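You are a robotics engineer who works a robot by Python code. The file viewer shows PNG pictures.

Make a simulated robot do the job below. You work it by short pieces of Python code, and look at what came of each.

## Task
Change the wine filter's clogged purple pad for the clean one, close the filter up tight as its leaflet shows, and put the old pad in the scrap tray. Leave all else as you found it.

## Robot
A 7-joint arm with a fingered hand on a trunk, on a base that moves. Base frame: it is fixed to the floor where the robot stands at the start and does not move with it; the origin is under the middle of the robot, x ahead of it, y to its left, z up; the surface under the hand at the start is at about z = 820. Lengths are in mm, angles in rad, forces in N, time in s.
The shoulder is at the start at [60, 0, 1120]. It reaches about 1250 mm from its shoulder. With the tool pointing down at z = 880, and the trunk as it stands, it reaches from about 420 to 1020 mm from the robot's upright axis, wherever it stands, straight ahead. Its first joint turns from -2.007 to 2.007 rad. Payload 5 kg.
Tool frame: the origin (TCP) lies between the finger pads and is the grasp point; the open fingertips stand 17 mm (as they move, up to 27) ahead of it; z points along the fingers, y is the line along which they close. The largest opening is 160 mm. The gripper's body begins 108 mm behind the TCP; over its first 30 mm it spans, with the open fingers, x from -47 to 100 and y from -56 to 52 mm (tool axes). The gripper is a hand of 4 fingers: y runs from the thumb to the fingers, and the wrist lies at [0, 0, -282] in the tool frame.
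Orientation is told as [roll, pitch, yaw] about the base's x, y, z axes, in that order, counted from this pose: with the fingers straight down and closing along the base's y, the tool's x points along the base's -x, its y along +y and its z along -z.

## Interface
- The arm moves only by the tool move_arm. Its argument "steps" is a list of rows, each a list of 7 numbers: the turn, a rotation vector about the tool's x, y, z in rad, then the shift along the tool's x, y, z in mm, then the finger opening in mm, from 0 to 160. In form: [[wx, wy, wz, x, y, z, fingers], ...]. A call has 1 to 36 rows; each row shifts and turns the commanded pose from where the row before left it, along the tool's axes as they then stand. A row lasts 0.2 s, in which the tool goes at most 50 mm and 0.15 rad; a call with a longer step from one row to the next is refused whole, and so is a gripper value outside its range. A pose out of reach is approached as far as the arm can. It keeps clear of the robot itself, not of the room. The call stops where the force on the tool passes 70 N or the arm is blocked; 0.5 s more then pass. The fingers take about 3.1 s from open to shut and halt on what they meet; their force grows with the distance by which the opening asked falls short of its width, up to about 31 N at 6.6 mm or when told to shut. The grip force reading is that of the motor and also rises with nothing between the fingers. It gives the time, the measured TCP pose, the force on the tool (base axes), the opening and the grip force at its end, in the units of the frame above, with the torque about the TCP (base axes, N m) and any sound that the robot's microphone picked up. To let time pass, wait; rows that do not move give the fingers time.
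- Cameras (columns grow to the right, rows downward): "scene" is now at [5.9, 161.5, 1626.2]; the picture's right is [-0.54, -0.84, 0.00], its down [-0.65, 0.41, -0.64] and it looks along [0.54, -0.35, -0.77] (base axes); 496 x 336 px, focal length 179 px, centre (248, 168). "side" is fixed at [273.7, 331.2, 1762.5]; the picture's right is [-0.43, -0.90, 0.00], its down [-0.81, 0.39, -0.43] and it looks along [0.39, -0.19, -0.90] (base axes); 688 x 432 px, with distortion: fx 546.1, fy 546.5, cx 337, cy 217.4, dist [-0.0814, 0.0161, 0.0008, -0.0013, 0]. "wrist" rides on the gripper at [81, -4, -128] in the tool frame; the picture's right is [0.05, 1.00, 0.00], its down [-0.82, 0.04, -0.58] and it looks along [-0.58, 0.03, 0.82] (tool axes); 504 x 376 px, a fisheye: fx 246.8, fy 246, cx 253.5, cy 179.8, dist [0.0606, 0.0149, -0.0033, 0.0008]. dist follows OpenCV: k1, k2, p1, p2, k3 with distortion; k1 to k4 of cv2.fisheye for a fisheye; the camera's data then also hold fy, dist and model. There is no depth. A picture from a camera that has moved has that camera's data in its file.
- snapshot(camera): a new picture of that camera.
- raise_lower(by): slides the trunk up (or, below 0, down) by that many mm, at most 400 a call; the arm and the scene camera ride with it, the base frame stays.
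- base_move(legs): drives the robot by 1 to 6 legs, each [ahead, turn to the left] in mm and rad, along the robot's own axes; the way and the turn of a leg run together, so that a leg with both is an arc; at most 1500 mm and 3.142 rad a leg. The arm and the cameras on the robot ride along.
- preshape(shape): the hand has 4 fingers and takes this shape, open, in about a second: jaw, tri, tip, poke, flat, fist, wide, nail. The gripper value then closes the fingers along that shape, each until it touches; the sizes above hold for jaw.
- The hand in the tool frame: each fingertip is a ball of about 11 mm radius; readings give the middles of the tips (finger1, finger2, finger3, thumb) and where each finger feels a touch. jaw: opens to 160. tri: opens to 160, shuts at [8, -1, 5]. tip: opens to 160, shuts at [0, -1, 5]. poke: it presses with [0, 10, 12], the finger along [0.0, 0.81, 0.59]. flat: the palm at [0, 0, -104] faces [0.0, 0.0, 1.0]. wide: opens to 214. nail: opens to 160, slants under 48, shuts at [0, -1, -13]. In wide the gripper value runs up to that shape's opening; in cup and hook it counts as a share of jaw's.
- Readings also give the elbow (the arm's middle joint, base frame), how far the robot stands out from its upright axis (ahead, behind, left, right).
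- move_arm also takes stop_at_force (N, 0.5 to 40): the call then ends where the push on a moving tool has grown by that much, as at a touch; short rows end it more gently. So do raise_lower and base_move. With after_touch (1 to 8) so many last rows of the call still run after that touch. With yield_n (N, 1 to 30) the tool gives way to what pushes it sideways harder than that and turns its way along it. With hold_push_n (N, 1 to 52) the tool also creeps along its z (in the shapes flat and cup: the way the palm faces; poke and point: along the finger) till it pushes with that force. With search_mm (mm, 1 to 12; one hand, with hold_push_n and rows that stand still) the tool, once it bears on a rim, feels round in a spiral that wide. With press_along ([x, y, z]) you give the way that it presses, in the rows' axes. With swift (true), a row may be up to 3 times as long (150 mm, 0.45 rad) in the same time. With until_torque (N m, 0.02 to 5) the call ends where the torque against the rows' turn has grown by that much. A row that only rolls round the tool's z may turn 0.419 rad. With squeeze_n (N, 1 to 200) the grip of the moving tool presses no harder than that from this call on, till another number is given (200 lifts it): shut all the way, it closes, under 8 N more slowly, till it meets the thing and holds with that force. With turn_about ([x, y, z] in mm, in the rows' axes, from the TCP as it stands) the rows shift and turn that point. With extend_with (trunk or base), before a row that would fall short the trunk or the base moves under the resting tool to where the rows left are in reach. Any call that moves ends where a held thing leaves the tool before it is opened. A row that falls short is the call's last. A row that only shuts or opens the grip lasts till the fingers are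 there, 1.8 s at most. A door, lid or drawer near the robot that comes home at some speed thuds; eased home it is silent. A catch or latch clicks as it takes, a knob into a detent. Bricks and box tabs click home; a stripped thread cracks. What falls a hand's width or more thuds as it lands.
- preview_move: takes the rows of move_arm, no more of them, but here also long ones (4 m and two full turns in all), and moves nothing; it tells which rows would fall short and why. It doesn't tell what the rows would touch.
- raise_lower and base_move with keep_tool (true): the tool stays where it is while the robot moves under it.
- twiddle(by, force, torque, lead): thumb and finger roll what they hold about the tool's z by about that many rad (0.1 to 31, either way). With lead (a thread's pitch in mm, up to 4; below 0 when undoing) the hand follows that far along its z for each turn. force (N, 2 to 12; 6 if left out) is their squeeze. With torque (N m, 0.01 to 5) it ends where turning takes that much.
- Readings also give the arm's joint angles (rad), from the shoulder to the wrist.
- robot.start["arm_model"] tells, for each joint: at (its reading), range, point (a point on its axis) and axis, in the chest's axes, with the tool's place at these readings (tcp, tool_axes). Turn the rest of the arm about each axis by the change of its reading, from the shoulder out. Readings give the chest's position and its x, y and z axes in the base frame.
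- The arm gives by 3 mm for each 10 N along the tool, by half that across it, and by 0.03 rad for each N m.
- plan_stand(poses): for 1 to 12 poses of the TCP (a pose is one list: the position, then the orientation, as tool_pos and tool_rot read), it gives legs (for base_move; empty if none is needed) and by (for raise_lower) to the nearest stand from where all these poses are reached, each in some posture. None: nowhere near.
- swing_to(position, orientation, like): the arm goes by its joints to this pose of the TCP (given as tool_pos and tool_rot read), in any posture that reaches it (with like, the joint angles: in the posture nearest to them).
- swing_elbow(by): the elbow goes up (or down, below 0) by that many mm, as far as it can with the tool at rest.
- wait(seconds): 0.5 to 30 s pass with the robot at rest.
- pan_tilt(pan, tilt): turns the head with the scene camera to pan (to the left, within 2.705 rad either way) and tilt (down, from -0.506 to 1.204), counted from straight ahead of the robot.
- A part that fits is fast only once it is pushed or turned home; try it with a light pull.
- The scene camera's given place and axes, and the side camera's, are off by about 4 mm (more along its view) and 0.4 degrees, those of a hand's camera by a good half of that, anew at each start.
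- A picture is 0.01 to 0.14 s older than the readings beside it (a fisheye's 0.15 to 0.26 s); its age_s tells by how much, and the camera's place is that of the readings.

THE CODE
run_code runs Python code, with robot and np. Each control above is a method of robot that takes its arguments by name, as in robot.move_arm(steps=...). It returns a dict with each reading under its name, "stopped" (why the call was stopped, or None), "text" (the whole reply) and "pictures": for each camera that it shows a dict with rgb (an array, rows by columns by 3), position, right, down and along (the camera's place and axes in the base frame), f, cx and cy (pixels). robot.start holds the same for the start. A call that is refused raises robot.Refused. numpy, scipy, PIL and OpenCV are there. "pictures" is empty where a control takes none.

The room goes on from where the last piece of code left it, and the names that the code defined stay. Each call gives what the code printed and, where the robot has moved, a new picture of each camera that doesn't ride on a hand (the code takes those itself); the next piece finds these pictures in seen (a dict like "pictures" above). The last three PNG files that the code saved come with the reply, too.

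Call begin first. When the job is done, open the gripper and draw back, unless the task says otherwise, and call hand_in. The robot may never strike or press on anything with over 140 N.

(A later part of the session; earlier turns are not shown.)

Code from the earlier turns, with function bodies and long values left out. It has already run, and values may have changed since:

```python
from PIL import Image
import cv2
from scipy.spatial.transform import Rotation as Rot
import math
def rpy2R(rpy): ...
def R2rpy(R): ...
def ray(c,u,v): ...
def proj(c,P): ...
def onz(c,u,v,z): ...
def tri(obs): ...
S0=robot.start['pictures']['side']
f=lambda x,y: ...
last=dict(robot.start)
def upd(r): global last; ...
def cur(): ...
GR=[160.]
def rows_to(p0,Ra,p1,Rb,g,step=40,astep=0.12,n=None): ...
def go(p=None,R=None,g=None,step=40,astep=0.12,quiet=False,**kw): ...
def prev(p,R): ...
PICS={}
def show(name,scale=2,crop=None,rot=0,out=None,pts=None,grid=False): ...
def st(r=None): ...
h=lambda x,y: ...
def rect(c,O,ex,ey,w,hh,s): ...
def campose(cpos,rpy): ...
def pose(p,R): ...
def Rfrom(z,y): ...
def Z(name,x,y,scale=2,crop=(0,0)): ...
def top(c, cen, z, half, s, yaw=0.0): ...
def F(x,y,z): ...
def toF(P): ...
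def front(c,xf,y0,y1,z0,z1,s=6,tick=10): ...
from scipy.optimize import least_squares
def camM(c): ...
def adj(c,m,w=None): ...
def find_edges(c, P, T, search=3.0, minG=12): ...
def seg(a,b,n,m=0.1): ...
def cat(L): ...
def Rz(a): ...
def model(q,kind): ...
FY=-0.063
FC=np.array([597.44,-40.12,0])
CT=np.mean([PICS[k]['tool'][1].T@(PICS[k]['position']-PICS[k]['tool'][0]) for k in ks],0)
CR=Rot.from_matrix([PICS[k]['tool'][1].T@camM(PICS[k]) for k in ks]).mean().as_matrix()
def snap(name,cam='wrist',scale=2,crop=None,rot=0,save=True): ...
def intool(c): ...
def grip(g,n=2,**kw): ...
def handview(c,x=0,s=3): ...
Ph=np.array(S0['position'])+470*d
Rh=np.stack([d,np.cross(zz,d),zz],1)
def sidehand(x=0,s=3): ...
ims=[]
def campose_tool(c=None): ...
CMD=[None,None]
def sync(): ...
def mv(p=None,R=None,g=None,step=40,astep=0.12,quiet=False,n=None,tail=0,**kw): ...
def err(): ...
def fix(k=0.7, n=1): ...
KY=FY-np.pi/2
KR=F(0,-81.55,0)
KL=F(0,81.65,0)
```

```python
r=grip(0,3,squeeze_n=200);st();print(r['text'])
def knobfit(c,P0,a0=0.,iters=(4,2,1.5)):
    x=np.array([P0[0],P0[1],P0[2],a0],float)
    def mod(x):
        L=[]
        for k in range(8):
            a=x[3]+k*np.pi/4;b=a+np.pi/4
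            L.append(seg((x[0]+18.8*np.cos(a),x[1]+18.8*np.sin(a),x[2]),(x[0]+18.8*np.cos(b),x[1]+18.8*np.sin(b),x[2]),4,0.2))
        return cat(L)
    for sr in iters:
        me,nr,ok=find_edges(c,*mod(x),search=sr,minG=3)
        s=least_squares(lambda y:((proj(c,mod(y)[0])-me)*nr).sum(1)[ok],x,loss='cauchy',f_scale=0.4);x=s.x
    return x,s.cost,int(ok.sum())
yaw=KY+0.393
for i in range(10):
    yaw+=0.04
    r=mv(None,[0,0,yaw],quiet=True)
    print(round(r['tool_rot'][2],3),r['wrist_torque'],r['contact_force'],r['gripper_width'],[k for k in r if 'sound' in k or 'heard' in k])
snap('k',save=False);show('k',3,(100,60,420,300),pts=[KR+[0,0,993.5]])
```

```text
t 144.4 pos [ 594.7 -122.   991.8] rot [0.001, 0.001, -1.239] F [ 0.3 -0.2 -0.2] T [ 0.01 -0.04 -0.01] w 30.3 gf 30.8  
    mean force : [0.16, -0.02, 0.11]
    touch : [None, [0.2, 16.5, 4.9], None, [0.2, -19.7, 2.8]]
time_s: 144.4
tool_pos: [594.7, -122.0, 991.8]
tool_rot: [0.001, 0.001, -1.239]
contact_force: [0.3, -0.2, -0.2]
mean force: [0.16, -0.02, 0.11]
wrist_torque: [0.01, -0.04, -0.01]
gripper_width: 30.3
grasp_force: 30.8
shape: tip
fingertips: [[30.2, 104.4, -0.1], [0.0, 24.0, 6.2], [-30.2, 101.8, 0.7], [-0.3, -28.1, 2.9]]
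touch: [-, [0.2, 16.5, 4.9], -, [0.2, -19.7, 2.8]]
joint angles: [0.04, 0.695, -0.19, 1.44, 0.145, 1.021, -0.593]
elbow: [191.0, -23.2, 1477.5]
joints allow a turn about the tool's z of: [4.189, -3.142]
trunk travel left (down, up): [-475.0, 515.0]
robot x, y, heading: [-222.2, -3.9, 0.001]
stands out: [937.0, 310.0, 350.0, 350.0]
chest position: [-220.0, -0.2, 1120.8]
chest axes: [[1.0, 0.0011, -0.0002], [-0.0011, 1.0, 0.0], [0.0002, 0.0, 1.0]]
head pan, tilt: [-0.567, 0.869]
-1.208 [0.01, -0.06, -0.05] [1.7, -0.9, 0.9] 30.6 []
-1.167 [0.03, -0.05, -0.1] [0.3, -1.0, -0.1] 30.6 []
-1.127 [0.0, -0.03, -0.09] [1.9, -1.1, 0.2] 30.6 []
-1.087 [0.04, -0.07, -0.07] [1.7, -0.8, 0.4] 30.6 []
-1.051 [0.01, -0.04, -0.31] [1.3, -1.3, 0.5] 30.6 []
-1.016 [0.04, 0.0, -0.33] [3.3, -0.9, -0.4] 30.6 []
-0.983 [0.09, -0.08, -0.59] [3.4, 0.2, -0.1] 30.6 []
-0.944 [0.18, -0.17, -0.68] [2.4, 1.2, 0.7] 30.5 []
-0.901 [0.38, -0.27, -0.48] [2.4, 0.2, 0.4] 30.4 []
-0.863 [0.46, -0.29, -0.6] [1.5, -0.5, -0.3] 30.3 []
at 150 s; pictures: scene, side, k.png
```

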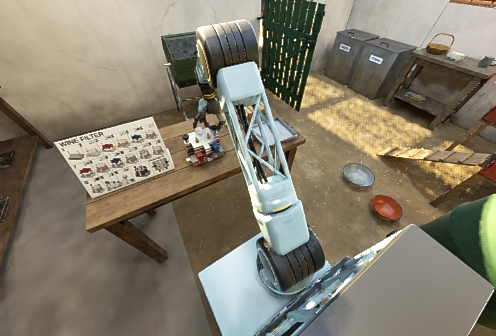

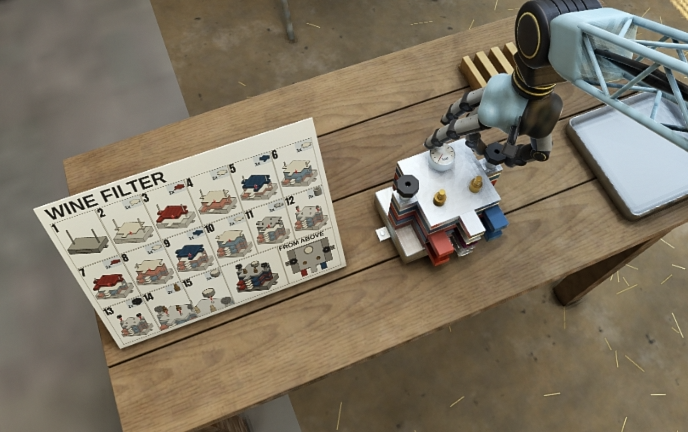

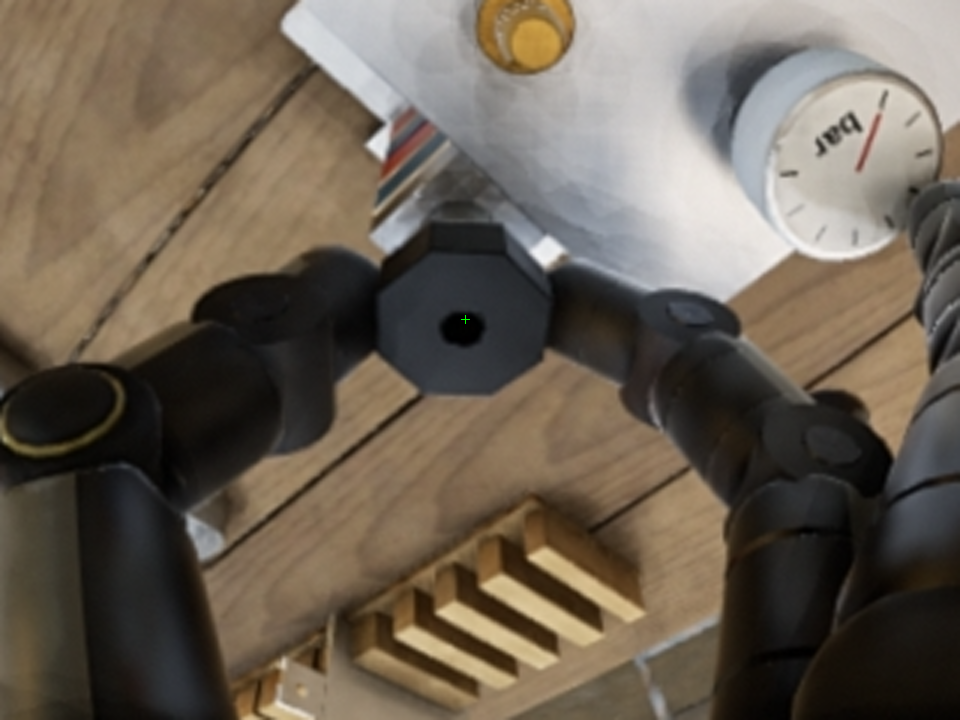

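```python
print(last['text'])
r=grip(50,2);st();print(r['fingertips'])
mv(KR+[0,0,992],[0,0,KY]);print(last['fingertips'])
c=snap('k',save=False);show('k',2,pts=[KR+[0,0,993.5],F(35,0,981)])
print(knobfit(c,KR+[0,0,993.5],FY+0.38))
```

```text
time_s: 150.0
tool_pos: [594.8, -121.6, 992.3]
tool_rot: [0.017, -0.002, -0.863]
contact_force: [1.5, -0.5, -0.3]
wrist_torque: [0.46, -0.29, -0.6]
gripper_width: 30.3
grasp_force: 30.9
shape: tip
fingertips: [[30.4, 105.2, -0.8], [0.0, 24.0, 6.2], [-29.8, 94.6, 4.4], [-0.3, -28.1, 2.9]]
touch: [[30.4, 102.2, 7.2], [-0.5, 16.9, 6.0], -, [-0.4, -18.1, 2.8]]
joint angles: [0.105, 0.681, -0.093, 1.452, 0.084, 0.998, -0.929]
elbow: [184.4, -38.8, 1484.4]
joints allow a turn about the tool's z of: [4.538, -2.793]
trunk travel left (down, up): [-475.0, 515.0]
robot x, y, heading: [-222.2, -3.9, 0.001]
stands out: [924.0, 310.0, 350.0, 350.0]
chest position: [-219.9, -0.3, 1120.8]
chest axes: [[1.0, 0.001, -0.0004], [-0.001, 1.0, 0.0001], [0.0004, -0.0001, 1.0]]
head pan, tilt: [-0.567, 0.869]
t 151.7 pos [ 593.6 -121.9  991.9] rot [0.002, -0.005, -0.846] F [-0.1 -0.1 -0.1] T [-0.03  0.   -0.01] w 50.2 gf 0.1  
    mean force : [0.89, -0.4, -0.23]
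[[30.5, 124.3, -15.3], [-0.5, 35.8, 6.1], [-29.5, 119.9, -10.8], [-0.3, -37.5, 4.2]]
t 154.0 pos [ 593.3 -121.9  992.1] rot [0.003, -0.003, -1.638] F [ 0.2 -0.4 -0.8] T [-0.01  0.01  0.01] w 50.2 gf 0.1  
[[30.5, 124.3, -15.3], [-0.5, 35.8, 6.1], [-30.8, 118.6, -10.3], [-0.3, -37.5, 4.2]]
(array([ 591.35, -120.84,  994.57,    0.29]), np.float64(0.869853085331191), 29)
at 154 s; pictures: scene, side, k.png
```

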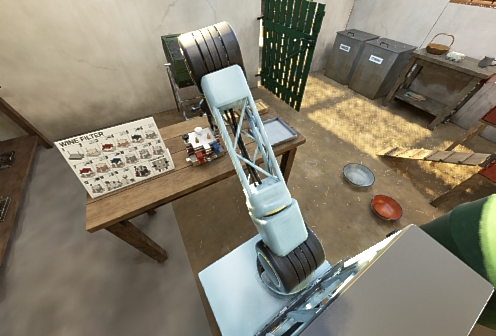

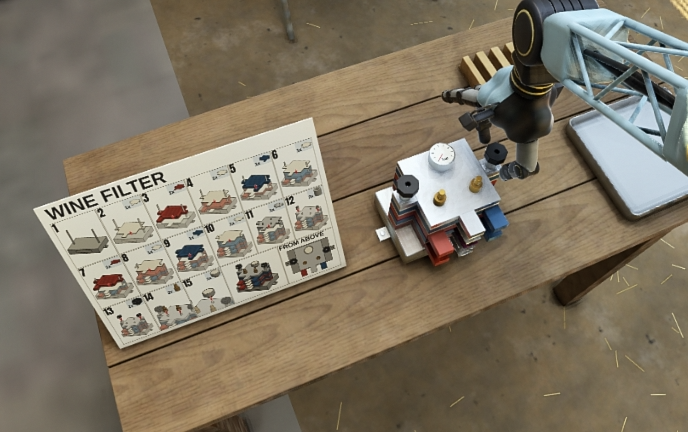

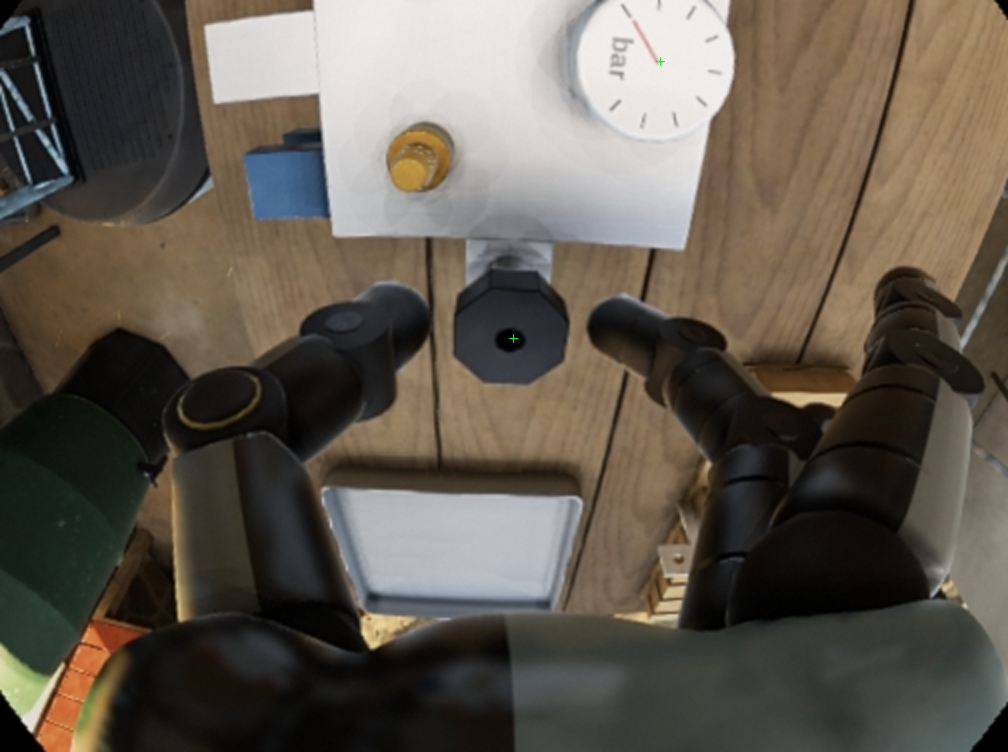

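```python
r=upd(robot.twiddle(by=-6.28,lead=-1.25,force=8));print(r['text'])
sync()
c=snap('k',save=False);show('k',2,pts=[KR+[0,0,993.5],F(35,0,981)])
```

```text
time_s: 189.7
tool_pos: [593.2, -121.4, 994.3]
tool_rot: [0.026, -0.002, -1.64]
contact_force: [0.2, 0.5, 0.5]
mean force: [-0.01, 0.18, 0.22]
wrist_torque: [0.0, 0.01, 0.02]
gripper_width: 40.2
grasp_force: 0.0
shape: tip
fingertips: [[30.0, 121.6, -12.1], [-0.8, 32.0, 7.2], [-30.6, 124.5, -14.8], [0.0, -34.0, 4.5]]
joint angles: [0.077, 0.67, -0.127, 1.468, 0.096, 0.984, -0.159]
elbow: [184.2, -30.1, 1484.8]
trunk travel left (down, up): [-476.0, 514.0]
robot x, y, heading: [-222.2, -3.9, 0.001]
stands out: [952.0, 310.0, 350.0, 350.0]
chest position: [-220.1, -0.2, 1121.2]
chest axes: [[1.0, 0.0011, -0.0001], [-0.0011, 1.0, 0.0], [0.0001, 0.0, 1.0]]
head pan, tilt: [-0.567, 0.869]
fingers rolled: -6.283
strokes: 4
at 190 s; pictures: scene, side, k.png
```

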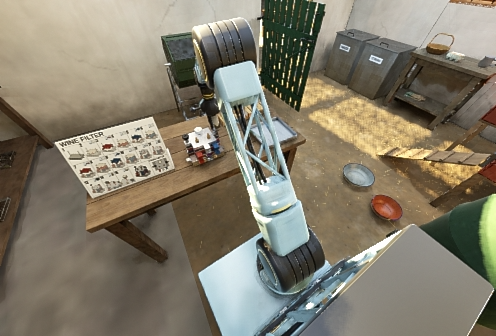

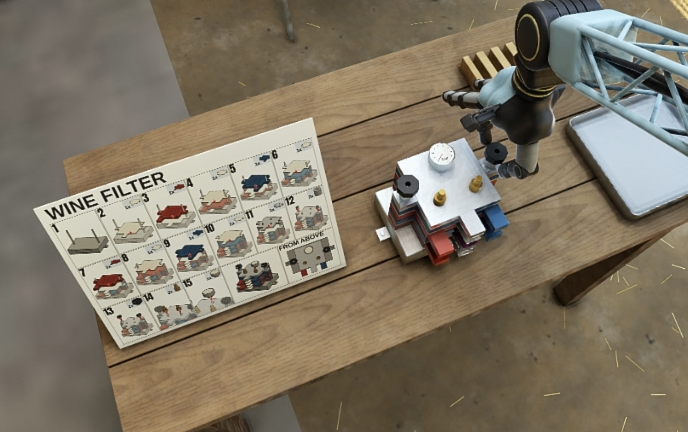

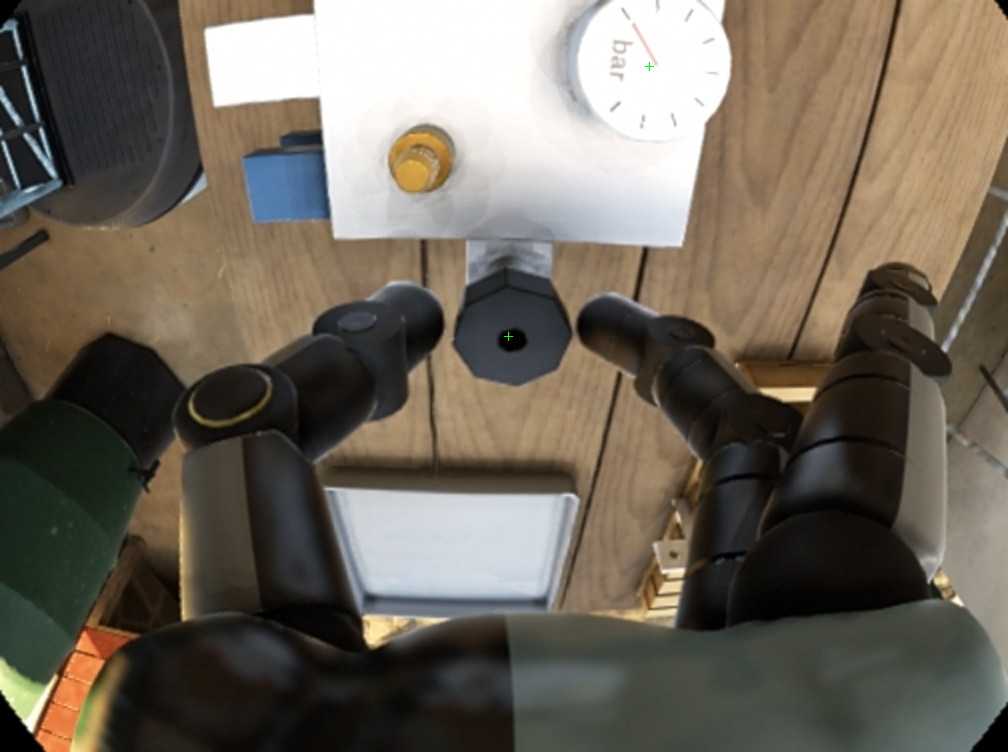

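```python
def toW(P,T): R=Rz(FY);return P@R.T+FC,T@R.T
def outline(zt,hs=65.55,tl=105.25,tw=13.92,ty=0.,ears=True):
    L=[seg((hs,-hs,zt),(hs,-25,zt),5),seg((hs,25,zt),(hs,hs,zt),5)]
    for s in (1,-1):
        L+=[seg((hs,s*hs,zt),(25,s*hs,zt),5),seg((-hs,s*hs,zt),(-25,s*hs,zt),5),seg((-hs,s*hs,zt),(-hs,ty+s*tw,zt),5),seg((-hs,ty+s*tw,zt),(-tl,ty+s*tw,zt),4)]
    L+=[seg((-tl,ty-tw,zt),(-tl,ty+tw,zt),4)]
    return cat(L)
def pnp(c,P,T,iters=(4,2.5,1.5),sp=1.0,sr=0.003):
    w=np.zeros(6);z=np.zeros(6)
    for s_ in iters:
        me,nr,ok=find_edges(adj(c,z,w),P,T,search=s_)
        def res(w):
            e=((proj(adj(c,z,w),P)-me)*nr).sum(1)[ok]/0.4
            return np.r_[np.sign(e)*np.sqrt(np.log1p(e*e)),w[:3]/sp,w[3:]/sr]
        s=least_squares(res,w,x_scale=[1,1,1,.003,.003,.003]);w=s.x
    return adj(c,z,w),w*[1,1,1,1e3,1e3,1e3],s.cost,int(ok.sum())
def knobz(c,P0,z0):
    best=None
    for a0 in np.arange(0,0.78,0.13):
        x,cost,n=knobfit(c,P0+[0,0,z0],a0)
        if best is None or cost/n<best[1]/best[2]: best=(x,cost,n)
    x=best[0];o=c['position'];d=x[:3]-o
    t=((P0-o)[:2]@d[:2])/(d[:2]@d[:2])
    return x,(o+t*d)
c2,w_,cost,n=pnp(PICS['k'],*toW(*outline(951.6)));print(w_,cost,n)
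print(knobz(c2,KR,995))
print(toF(campose_tool(c2)[0]),R2rpy(campose_tool(c2)[1])*1000)
```

```text
[-0.74 -0.16 -0.8   1.11  2.21 -3.78] 8.021128939525493 32
(array([ 592.06, -119.71,  996.5 ,    0.07]), array([ 592.13, -121.51,  993.74]))
[ -0.86 -80.93 995.05] [   22.77    -2.13 -1642.16]
at 190 s; pictures: none, as the robot has not moved
```

```python
GR[0]=46
mv(KR+[0,0,993.5],[0,0,KY]);print(fix(0.5))
r=upd(robot.twiddle(by=-12.56,lead=-1.5,force=8));st()
sync()
c=snap('k',save=False);show('k',2,pts=[KR+[0,0,993.5],F(35,0,981)])
c2,w_,cost,n=pnp(PICS['k'],*toW(*outline(951.6)));print(w_,cost,n)
print(knobz(c2,KR,998))
```

```text
t 190.5 pos [ 591.  -121.3  994.6] rot [0.003, -0.001, -1.631] F [-0.2 -0.1  0. ] T [0.02 0.02 0.02] w 42.9 gf 0.1  
(array([ 0.33,  0.74,  0.57,  1.02, -1.42,  0.29]), array([-1.01,  0.81, -0.7 , -1.18, -2.93,  2.8 ]))
t 263.5 pos [ 592.6 -122.8  997.6] rot [0.036, -0.009, -1.646] F [-0.1  0.   0.2] T [ 0.    0.04 -0.03] w 41.6 gf 0.0  
    mean force : [-0.16, 0.01, -0.03]
    fingers rolled : -12.566
    strokes : 8
[ 0.03 -0.46 -0.02  0.77  1.71  0.58] 6.625023154852013 32
(array([ 592.93, -119.93,  999.08,    0.03]), array([ 593.  , -121.48,  996.72]))
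at 264 s; pictures: scene, side, k.png
```

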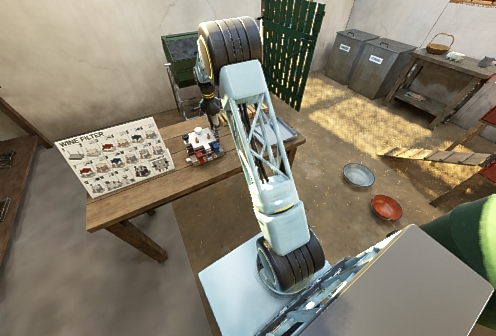

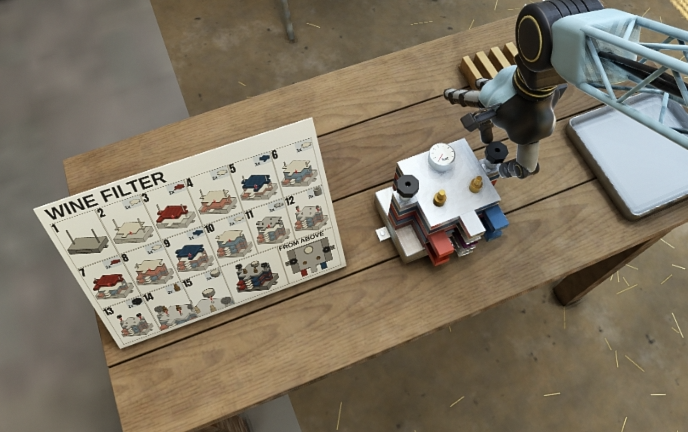

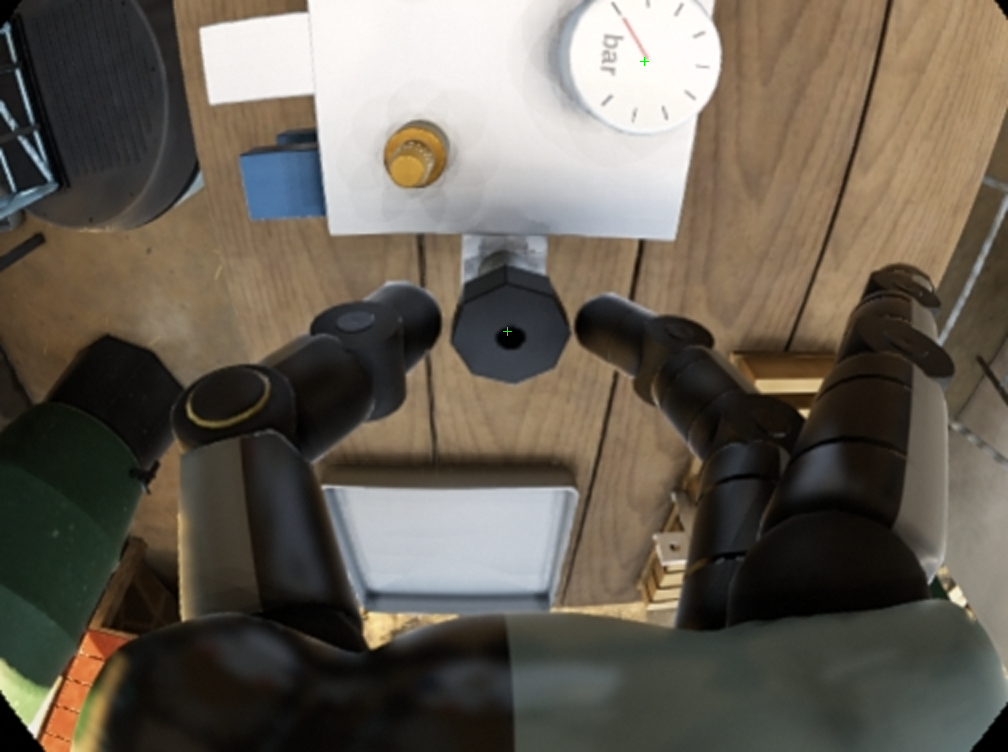

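```python
zk=996.3
for i in range(3):
    GR[0]=44
    mv(KR+[0,0,zk],[0,0,KY],quiet=True);fix(0.5)
    r=upd(robot.twiddle(by=-12.56,lead=-1.4,force=8));st();sync()
    zk+=2.8*abs(r['fingers rolled'])/12.56
    c=snap('k',save=False)
    c2,w_,cost,n=pnp(PICS['k'],*toW(*outline(951.6)))
    print(knobz(c2,KR,zk+2))
    if r['stopped'] or r['grasp_force']>1: break
show('k',2,pts=[KR+[0,0,993.5],F(35,0,981)])
print(r['text'])
```

```text
t 299.6 pos [ 593.5 -121.4 1002.2] rot [0.019, 0.007, 1.518] F [ 0.1  0.1 -1.3] T [0. 0. 0.] w 32.0 gf 8.0 STOP it has come off its thread and is still held
    touch : [None, [1.9, 18.5, 5.5], None, [-1.9, -19.3, 3.9]]
    fingers rolled : -9.425
    strokes : 4
(array([ 593.48, -124.02, 1005.67,    0.13]), array([ 593.37, -121.47, 1001.67]))
time_s: 299.6
tool_pos: [593.5, -121.4, 1002.2]
tool_rot: [0.019, 0.007, 1.518]
contact_force: [0.1, 0.1, -1.3]
wrist_torque: [0.0, 0.0, 0.0]
gripper_width: 32.0
grasp_force: 8.0
shape: tip
fingertips: [[29.8, 95.1, 4.9], [0.3, 26.1, 6.4], [-29.5, 95.1, 4.0], [0.2, -28.6, 3.9]]
touch: [-, [1.9, 18.5, 5.5], -, [-1.9, -19.3, 3.9]]
joint angles: [0.569, 0.782, 0.672, 1.415, -0.511, 1.141, -2.902]
elbow: [169.6, -180.4, 1449.4]
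trunk travel left (down, up): [-476.0, 514.0]
robot x, y, heading: [-222.2, -3.9, 0.001]
stands out: [897.0, 310.0, 350.0, 350.0]
chest position: [-220.1, -0.2, 1121.2]
chest axes: [[1.0, 0.0011, -0.0001], [-0.0011, 1.0, 0.0], [0.0001, 0.0, 1.0]]
head pan, tilt: [-0.567, 0.869]
fingers rolled: -9.425
strokes: 4
stopped: it has come off its thread and is still held
at 300 s; pictures: scene, side, k.png
```

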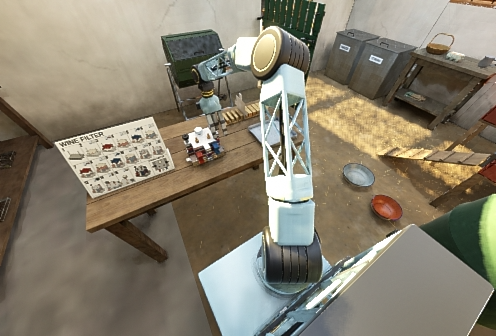

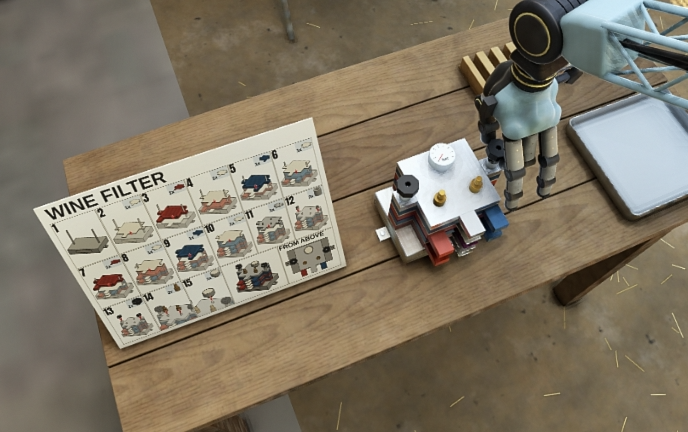

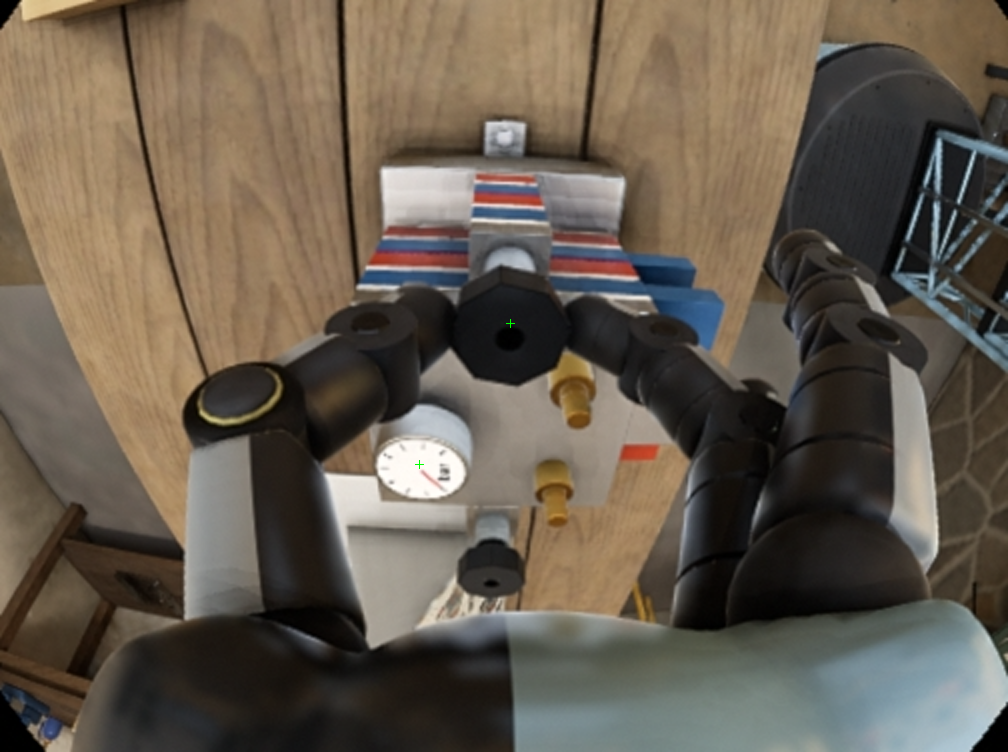

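```python
GR[0]=0
P,R=CMD
r=mv(P+[0,0,30],step=4,stop_at_force=6);print(r.get('touch'))
mv(CMD[0]+[0,0,20],[0,0,1.45])
snap('k')
im=rect(S0,np.array([1050,300,820.]),np.array([0,-1.,0]),np.array([-1.,0,0]),1000,700,1.4).copy()
for y in range(-700,301,100): cv2.line(im,(int((300-y)*1.4),0),(int((300-y)*1.4),980),(0,255,0),1);cv2.putText(im,str(y),(int((300-y)*1.4)+2,12),0,0.45,(255,255,255),1)
for x in range(400,1001,100): cv2.line(im,(0,int((1050-x)*1.4)),(1400,int((1050-x)*1.4)),(0,255,0),1);cv2.putText(im,str(x),(2,int((1050-x)*1.4)-2),0,0.45,(255,255,255),1)
Image.fromarray(im).save('map.png')
```

```text
t 301.6 pos [ 591.5 -121.2 1034.3] rot [0.019, 0.004, 1.519] F [-0.4 -0.2  0.1] T [ 0.02 -0.03 -0.01] w 30.9 gf 30.8  
    touch : [None, [0.4, 17.5, 5.5], None, [-1.7, -18.1, 3.8]]
[None, [0.4, 17.5, 5.5], None, [-1.7, -18.1, 3.8]]
t 302.3 pos [ 592.6 -122.5 1051.8] rot [0.001, -0.001, 1.452] F [ 0.2  0.1 -0.8] T [0.   0.03 0.  ] w 30.9 gf 30.9  
    touch : [None, [0.5, 17.7, 5.8], None, [-2.6, -17.9, 4.2]]
at 302 s; pictures: scene, side, k.png, map.png
```

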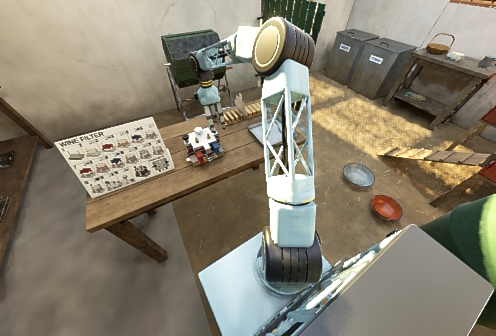

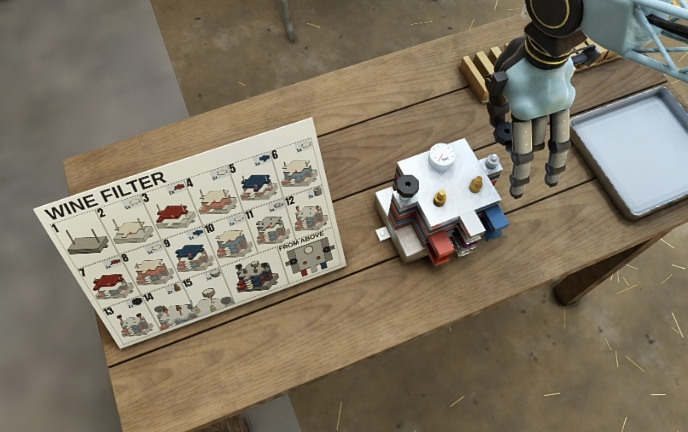

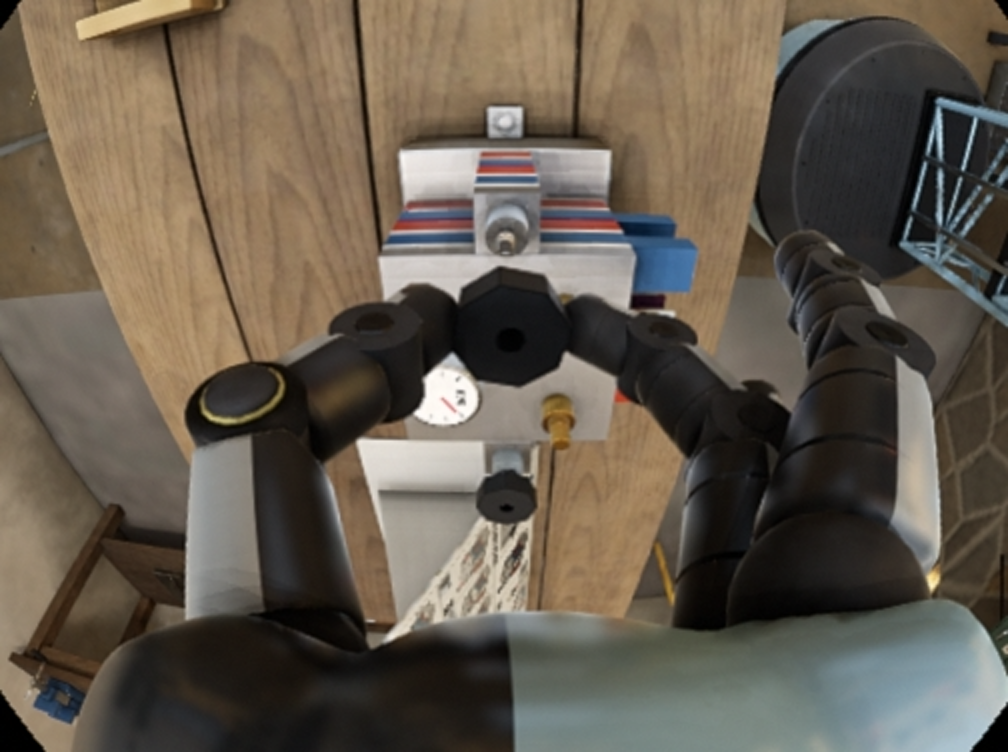

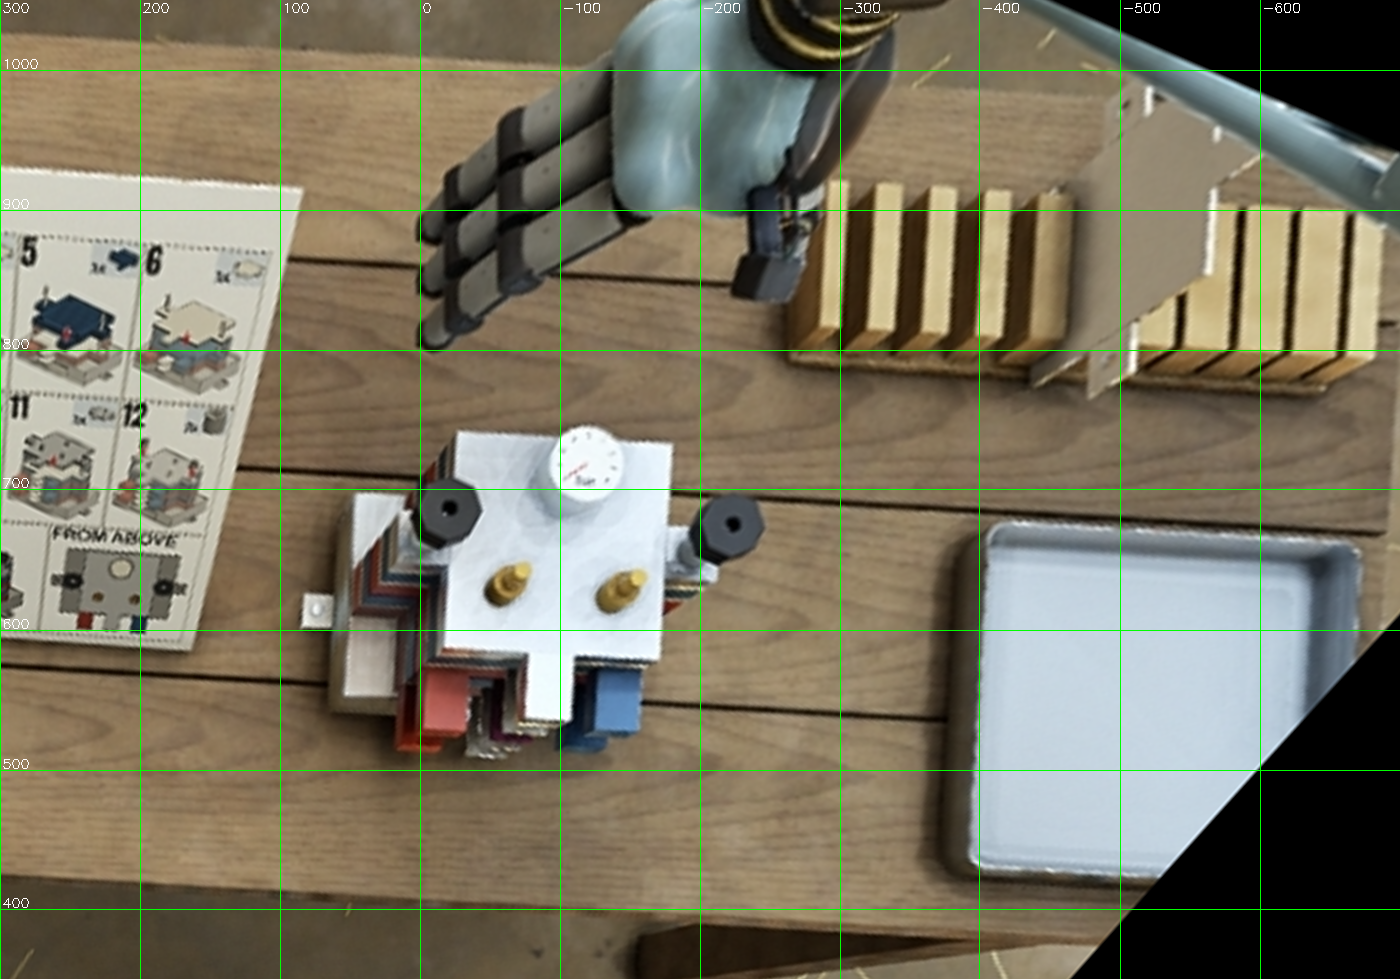

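```python
mv([520,-120,1070],[0,0,1.45],quiet=True)
mv([485,200,1070],[0,0,1.45],quiet=True);print(last['joint angles'])
mv([485,200,870],quiet=True);print(fix(0.6))
snap('k')
r=mv([485,200,835],step=2.5,stop_at_force=2.5)
print(r['fingertips'],r.get('touch'),CMD[0])
```

```text
[0.243, 0.56, 0.757, 1.655, -0.419, 1.1, -2.386]
(array([-0.02, -0.01,  1.04, -4.09, -3.23,  2.34]), array([-1.4 ,  0.3 ,  1.2 , -0.36, -2.98,  2.  ]))
t 311.8 pos [485.9 200.2 839.3] rot [-0.003, 0.002, 1.452] F [0.4 0.7 1.3] T [ 0.01  0.06 -0.03] w 30.7 gf 30.7 STOP stopped in row 14: the force on the tool changed by as much as was asked; the commanded pose now lies on the row's line, as far along as the tool got
    touch : [None, [1.0, 18.2, 5.9], None, [-1.2, -17.7, 4.2]]
    stopped in row 14 : the force on the tool changed by as much as was asked; the commanded pose now lies on the row's line, as far along as the tool got
[[30.6, 94.6, 4.4], [-0.6, 24.7, 5.9], [-29.4, 96.1, 4.3], [0.4, -26.8, 3.8]] [None, [1.0, 18.2, 5.9], None, [-1.2, -17.7, 4.2]] [485.38 200.51 839.48]
at 312 s; pictures: scene, side, k.png
```

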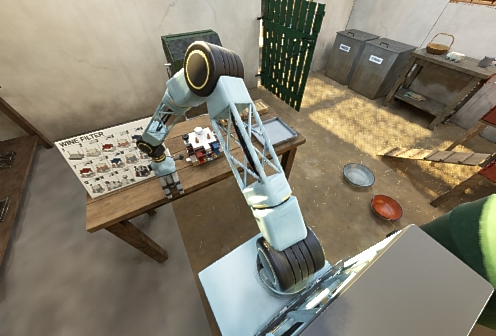

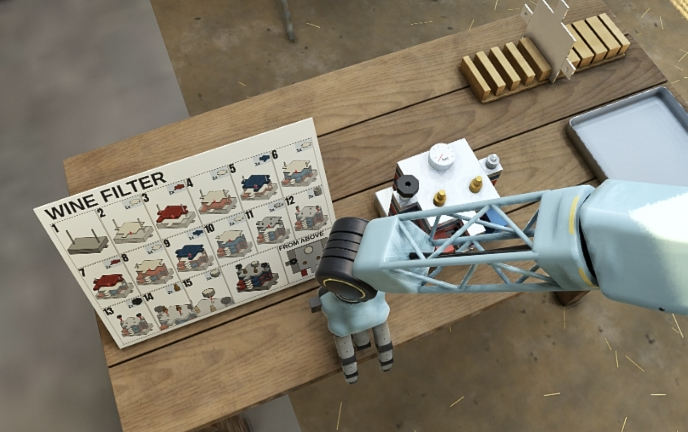

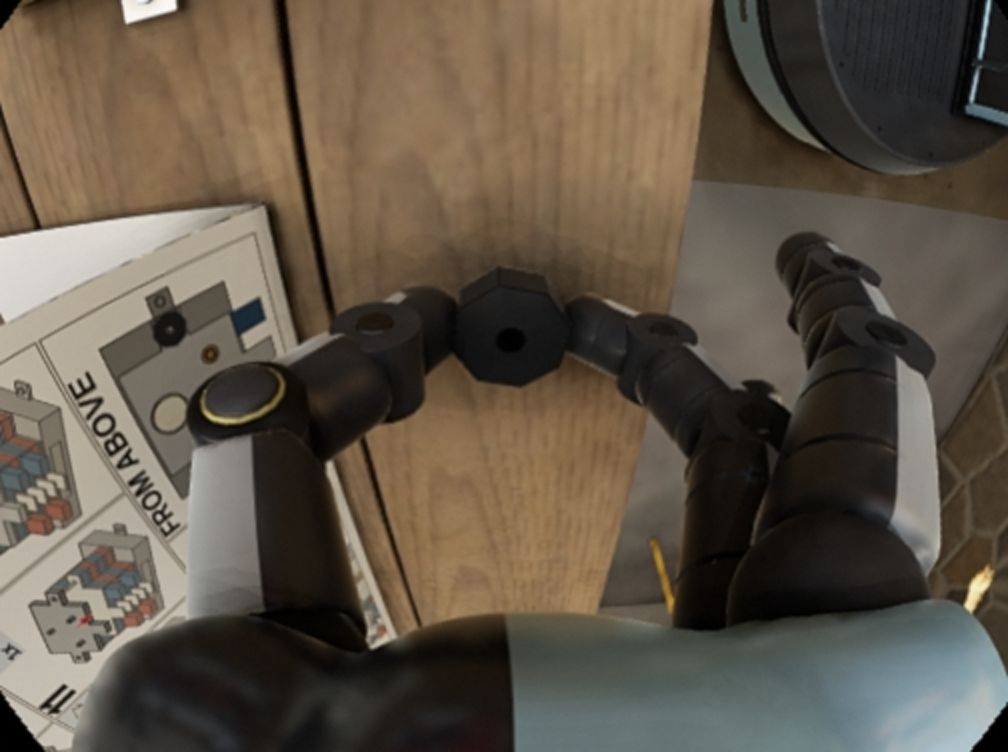

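```python
def release(w0,w1,n=4):
    GR[0]=float(w1)
    return upd(robot.move_arm(steps=[[0,0,0,0,0,0,float(x)] for x in np.linspace(w0,w1,n)]+[[0,0,0,0,0,0,float(w1)]]))
r=release(31,50);st()
mv(CMD[0]+[0,0,50],step=15)
c=snap('k')
print(knobz(c,np.array([485,200,0.]),844))
```

```text
t 314.1 pos [485.4 198.8 838. ] rot [-0.003, 0.002, 1.452] F [-0.7 -0.7  0.3] T [0.   0.06 0.02] w 50.2 gf 0.1  
    mean force : [0.18, -0.08, 0.52]
t 315.4 pos [486.  200.9 888.3] rot [-0.004, 0.0, 1.452] F [-0.3  0.1 -0.2] T [ 0.    0.02 -0.02] w 50.1 gf 0.0  
(array([484.81, 200.33, 843.55,   0.1 ]), array([484.79, 200.01, 844.23]))
at 315 s; pictures: scene, side, k.png
```

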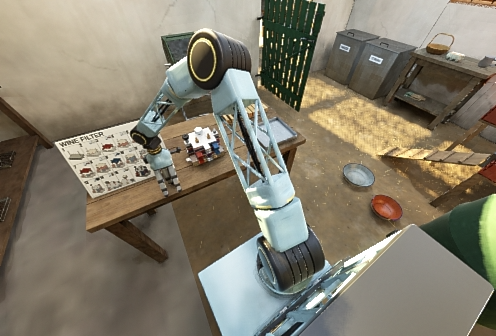

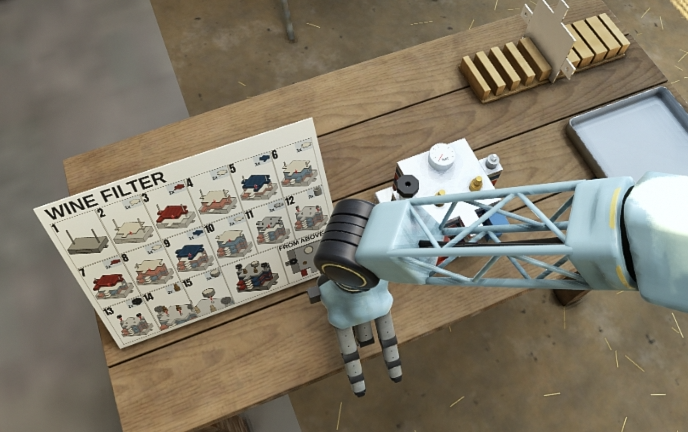

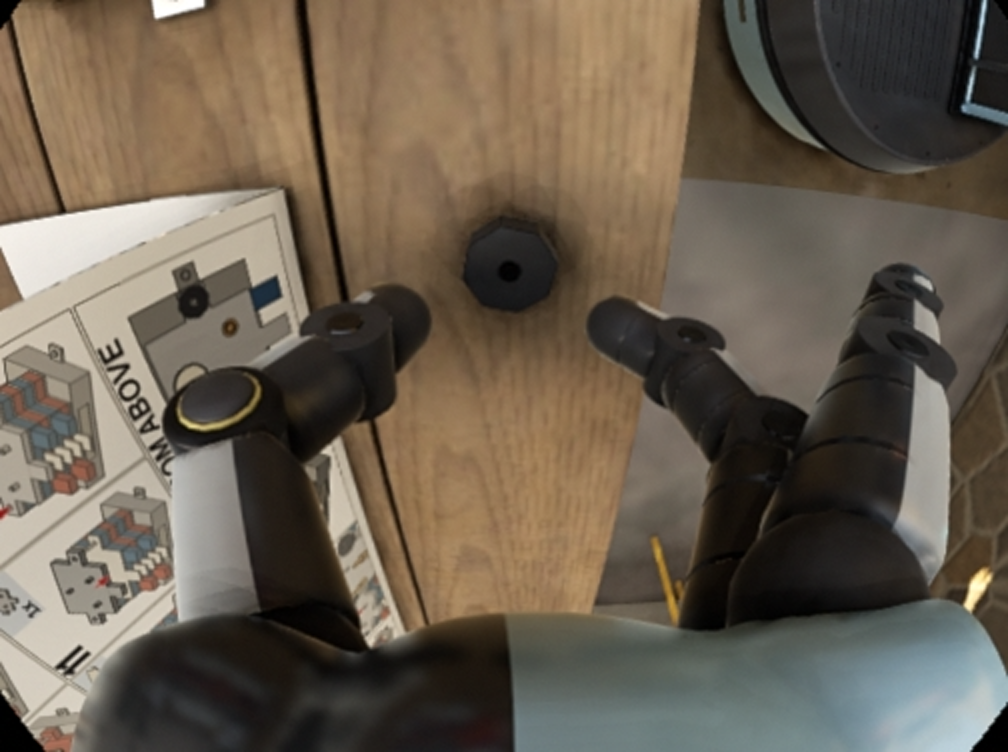

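```python
K1=np.array([484.8,200.2,0])
mv([485,200,1080],quiet=True)
upd(robot.preshape(shape='jaw'));GR[0]=160
Y0=FY+np.radians(22.5-45-90)
mv([520,40,1120],[0,0,0.],g=50,quiet=True)
mv(KL+[0,0,1050],[0,0,Y0]);print(fix(0.6))
c=snap('k',save=False);c2,w_,cost,n=pnp(c,*toW(*outline(951.6)));print(w_,cost,n,knobz(c2,KL,993.5))
r=mv(KL+[0,0,991.5],stop_at_force=4);print(fix(0.5))
snap('k',save=False);show('k',2,pts=[KL+[0,0,993.5]])
```

```text
t 325.4 pos [ 602.7   39.3 1047.9] rot [0.0, -0.002, -2.029] F [ 0.5 -0.3 -0.6] T [ 0.   -0.02 -0.01] w 50.3 gf 0.0  
(array([ 0.1 ,  0.43,  1.02, -1.57,  1.37,  2.95]), array([ 0.22, -0.07, -0.9 , -1.36,  1.78,  0.49]))
[ 0.49 -1.94 -1.53  1.7  -3.69 -0.42] 9.637990025280837 27 (array([604.22,  42.52, 995.91,   0.74]), array([603.58,  40.96, 992.11]))
t 328.9 pos [604.2  40.9 991.2] rot [-0.001, -0.002, -2.026] F [ 1.   0.2 -0.1] T [-0.02  0.02  0.  ] w 50.3 gf 0.0  
(array([-1.3 , -0.17, -0.22, -1.18, -1.95,  1.27]), array([-0.08,  0.03, -0.6 ,  0.44,  0.9 ,  0.5 ]))
at 329 s; pictures: scene, side, k.png
```

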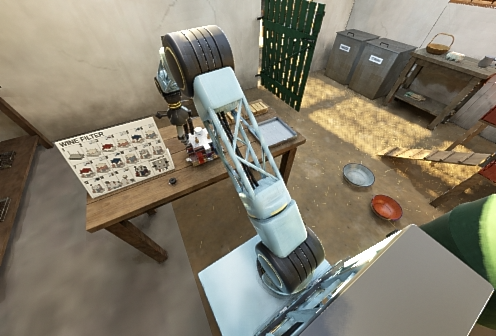

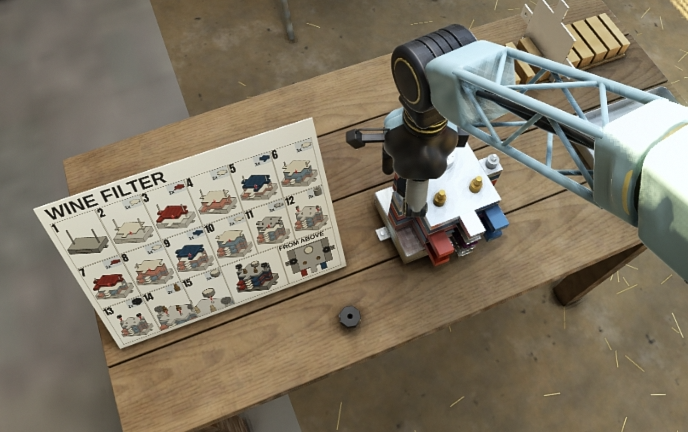

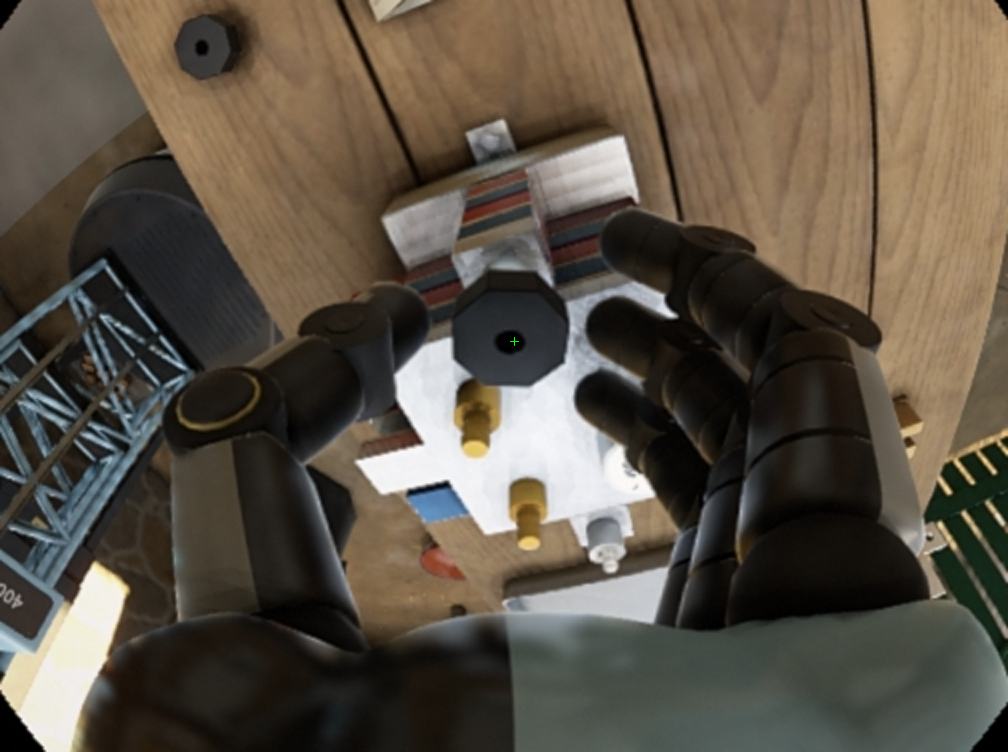

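```python
r=grip(26,3,squeeze_n=200);st();print(r['fingertips'])
def roll(a,step=0.4,**kw):
    # a>0: anticlockwise seen from above (tool pointing down)
    n=int(math.ceil(abs(a)/step))
    r=upd(robot.move_arm(steps=[[0,0,-a/n,0,0,0,GR[0]]]*n,**kw))
    if r['stopped']: sync()
    else: CMD[1]=CMD[1]@Rot.from_rotvec([0,0,-a]).as_matrix()
    return r
tot=0
for a in [0.02]*5+[0.05]*4+[0.2]*3+[0.5]*2:
    r=roll(a);tot+=a
    print(round(tot,2),round(r['tool_rot'][2],3),r['wrist_torque'],r['contact_force'],r['gripper_width'],r['stopped'])
r=roll(np.pi-tot,0.3);st();print(r['joint angles'],err())
snap('k',save=False);show('k',2,pts=[KL+[0,0,993.5]])
```

```text
t 331.5 pos [601.   42.4 991.1] rot [-0.001, -0.002, -2.026] F [-5.9  1.3 -0.3] T [ 0.    0.02 -0.02] w 28.8 gf 11.4  
    mean force : [-2.91, 0.59, -0.07]
    touch : [None, [0.0, 19.1, 5.2], None, [0.1, -15.9, 3.2]]
[[30.0, 17.8, 4.0], [-0.4, 28.4, 5.3], [-30.7, 16.3, 4.3], [-0.2, -25.3, 3.5]]
0.02 -2.009 [-0.04, -0.06, -0.04] [-3.8, 1.8, 0.3] 27.6 None
0.04 -1.991 [-0.03, -0.01, -0.06] [-2.5, 0.6, 0.3] 27.5 None
0.06 -1.972 [0.01, -0.02, -0.08] [-1.4, 0.9, 0.0] 27.4 None
0.08 -1.954 [0.01, 0.02, -0.11] [-3.3, 0.2, 1.1] 27.4 None
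0.1 -1.928 [-0.02, 0.01, -0.09] [-0.8, 0.2, 0.3] 27.4 None
0.15 -1.879 [-0.03, 0.0, -0.09] [-1.8, 2.1, 0.5] 27.5 None
0.2 -1.835 [0.0, -0.02, -0.07] [-0.5, 0.4, -0.3] 27.5 None
0.25 -1.783 [0.0, 0.02, -0.06] [-2.5, 0.5, 0.7] 27.5 None
0.3 -1.732 [0.04, 0.01, -0.06] [-1.8, 0.3, -0.1] 27.5 None
0.5 -1.527 [0.0, -0.02, -0.09] [-1.0, -0.5, 0.7] 27.4 None
0.7 -1.331 [0.01, 0.04, -0.09] [-2.9, 0.1, 1.0] 27.4 None
0.9 -1.129 [-0.04, -0.01, -0.1] [-0.9, -1.3, 1.0] 27.4 None
1.4 -0.625 [0.03, -0.02, -0.07] [0.0, -0.3, 0.4] 27.4 None
1.9 -0.126 [-0.05, -0.01, -0.11] [2.3, -2.2, 1.0] 27.2 None
t 340.8 pos [603.4  41.4 991.5] rot [-0.003, -0.004, 1.12] F [ 3.8  0.9 -0.3] T [ 0.   -0.03 -0.06] w 27.9 gf 7.5  
    touch : [None, [1.0, 17.7, 7.5], None, [-1.2, -17.4, 4.0]]
[0.379, 0.791, 0.698, 1.442, -0.536, 1.096, -2.272] (array([ 1.06,  0.38, -0.5 ,  3.7 , -5.23,  5.14]), array([ 0.82,  0.03,  0.  ,  2.28, -4.45,  4.9 ]))
at 341 s; pictures: scene, side, k.png
```

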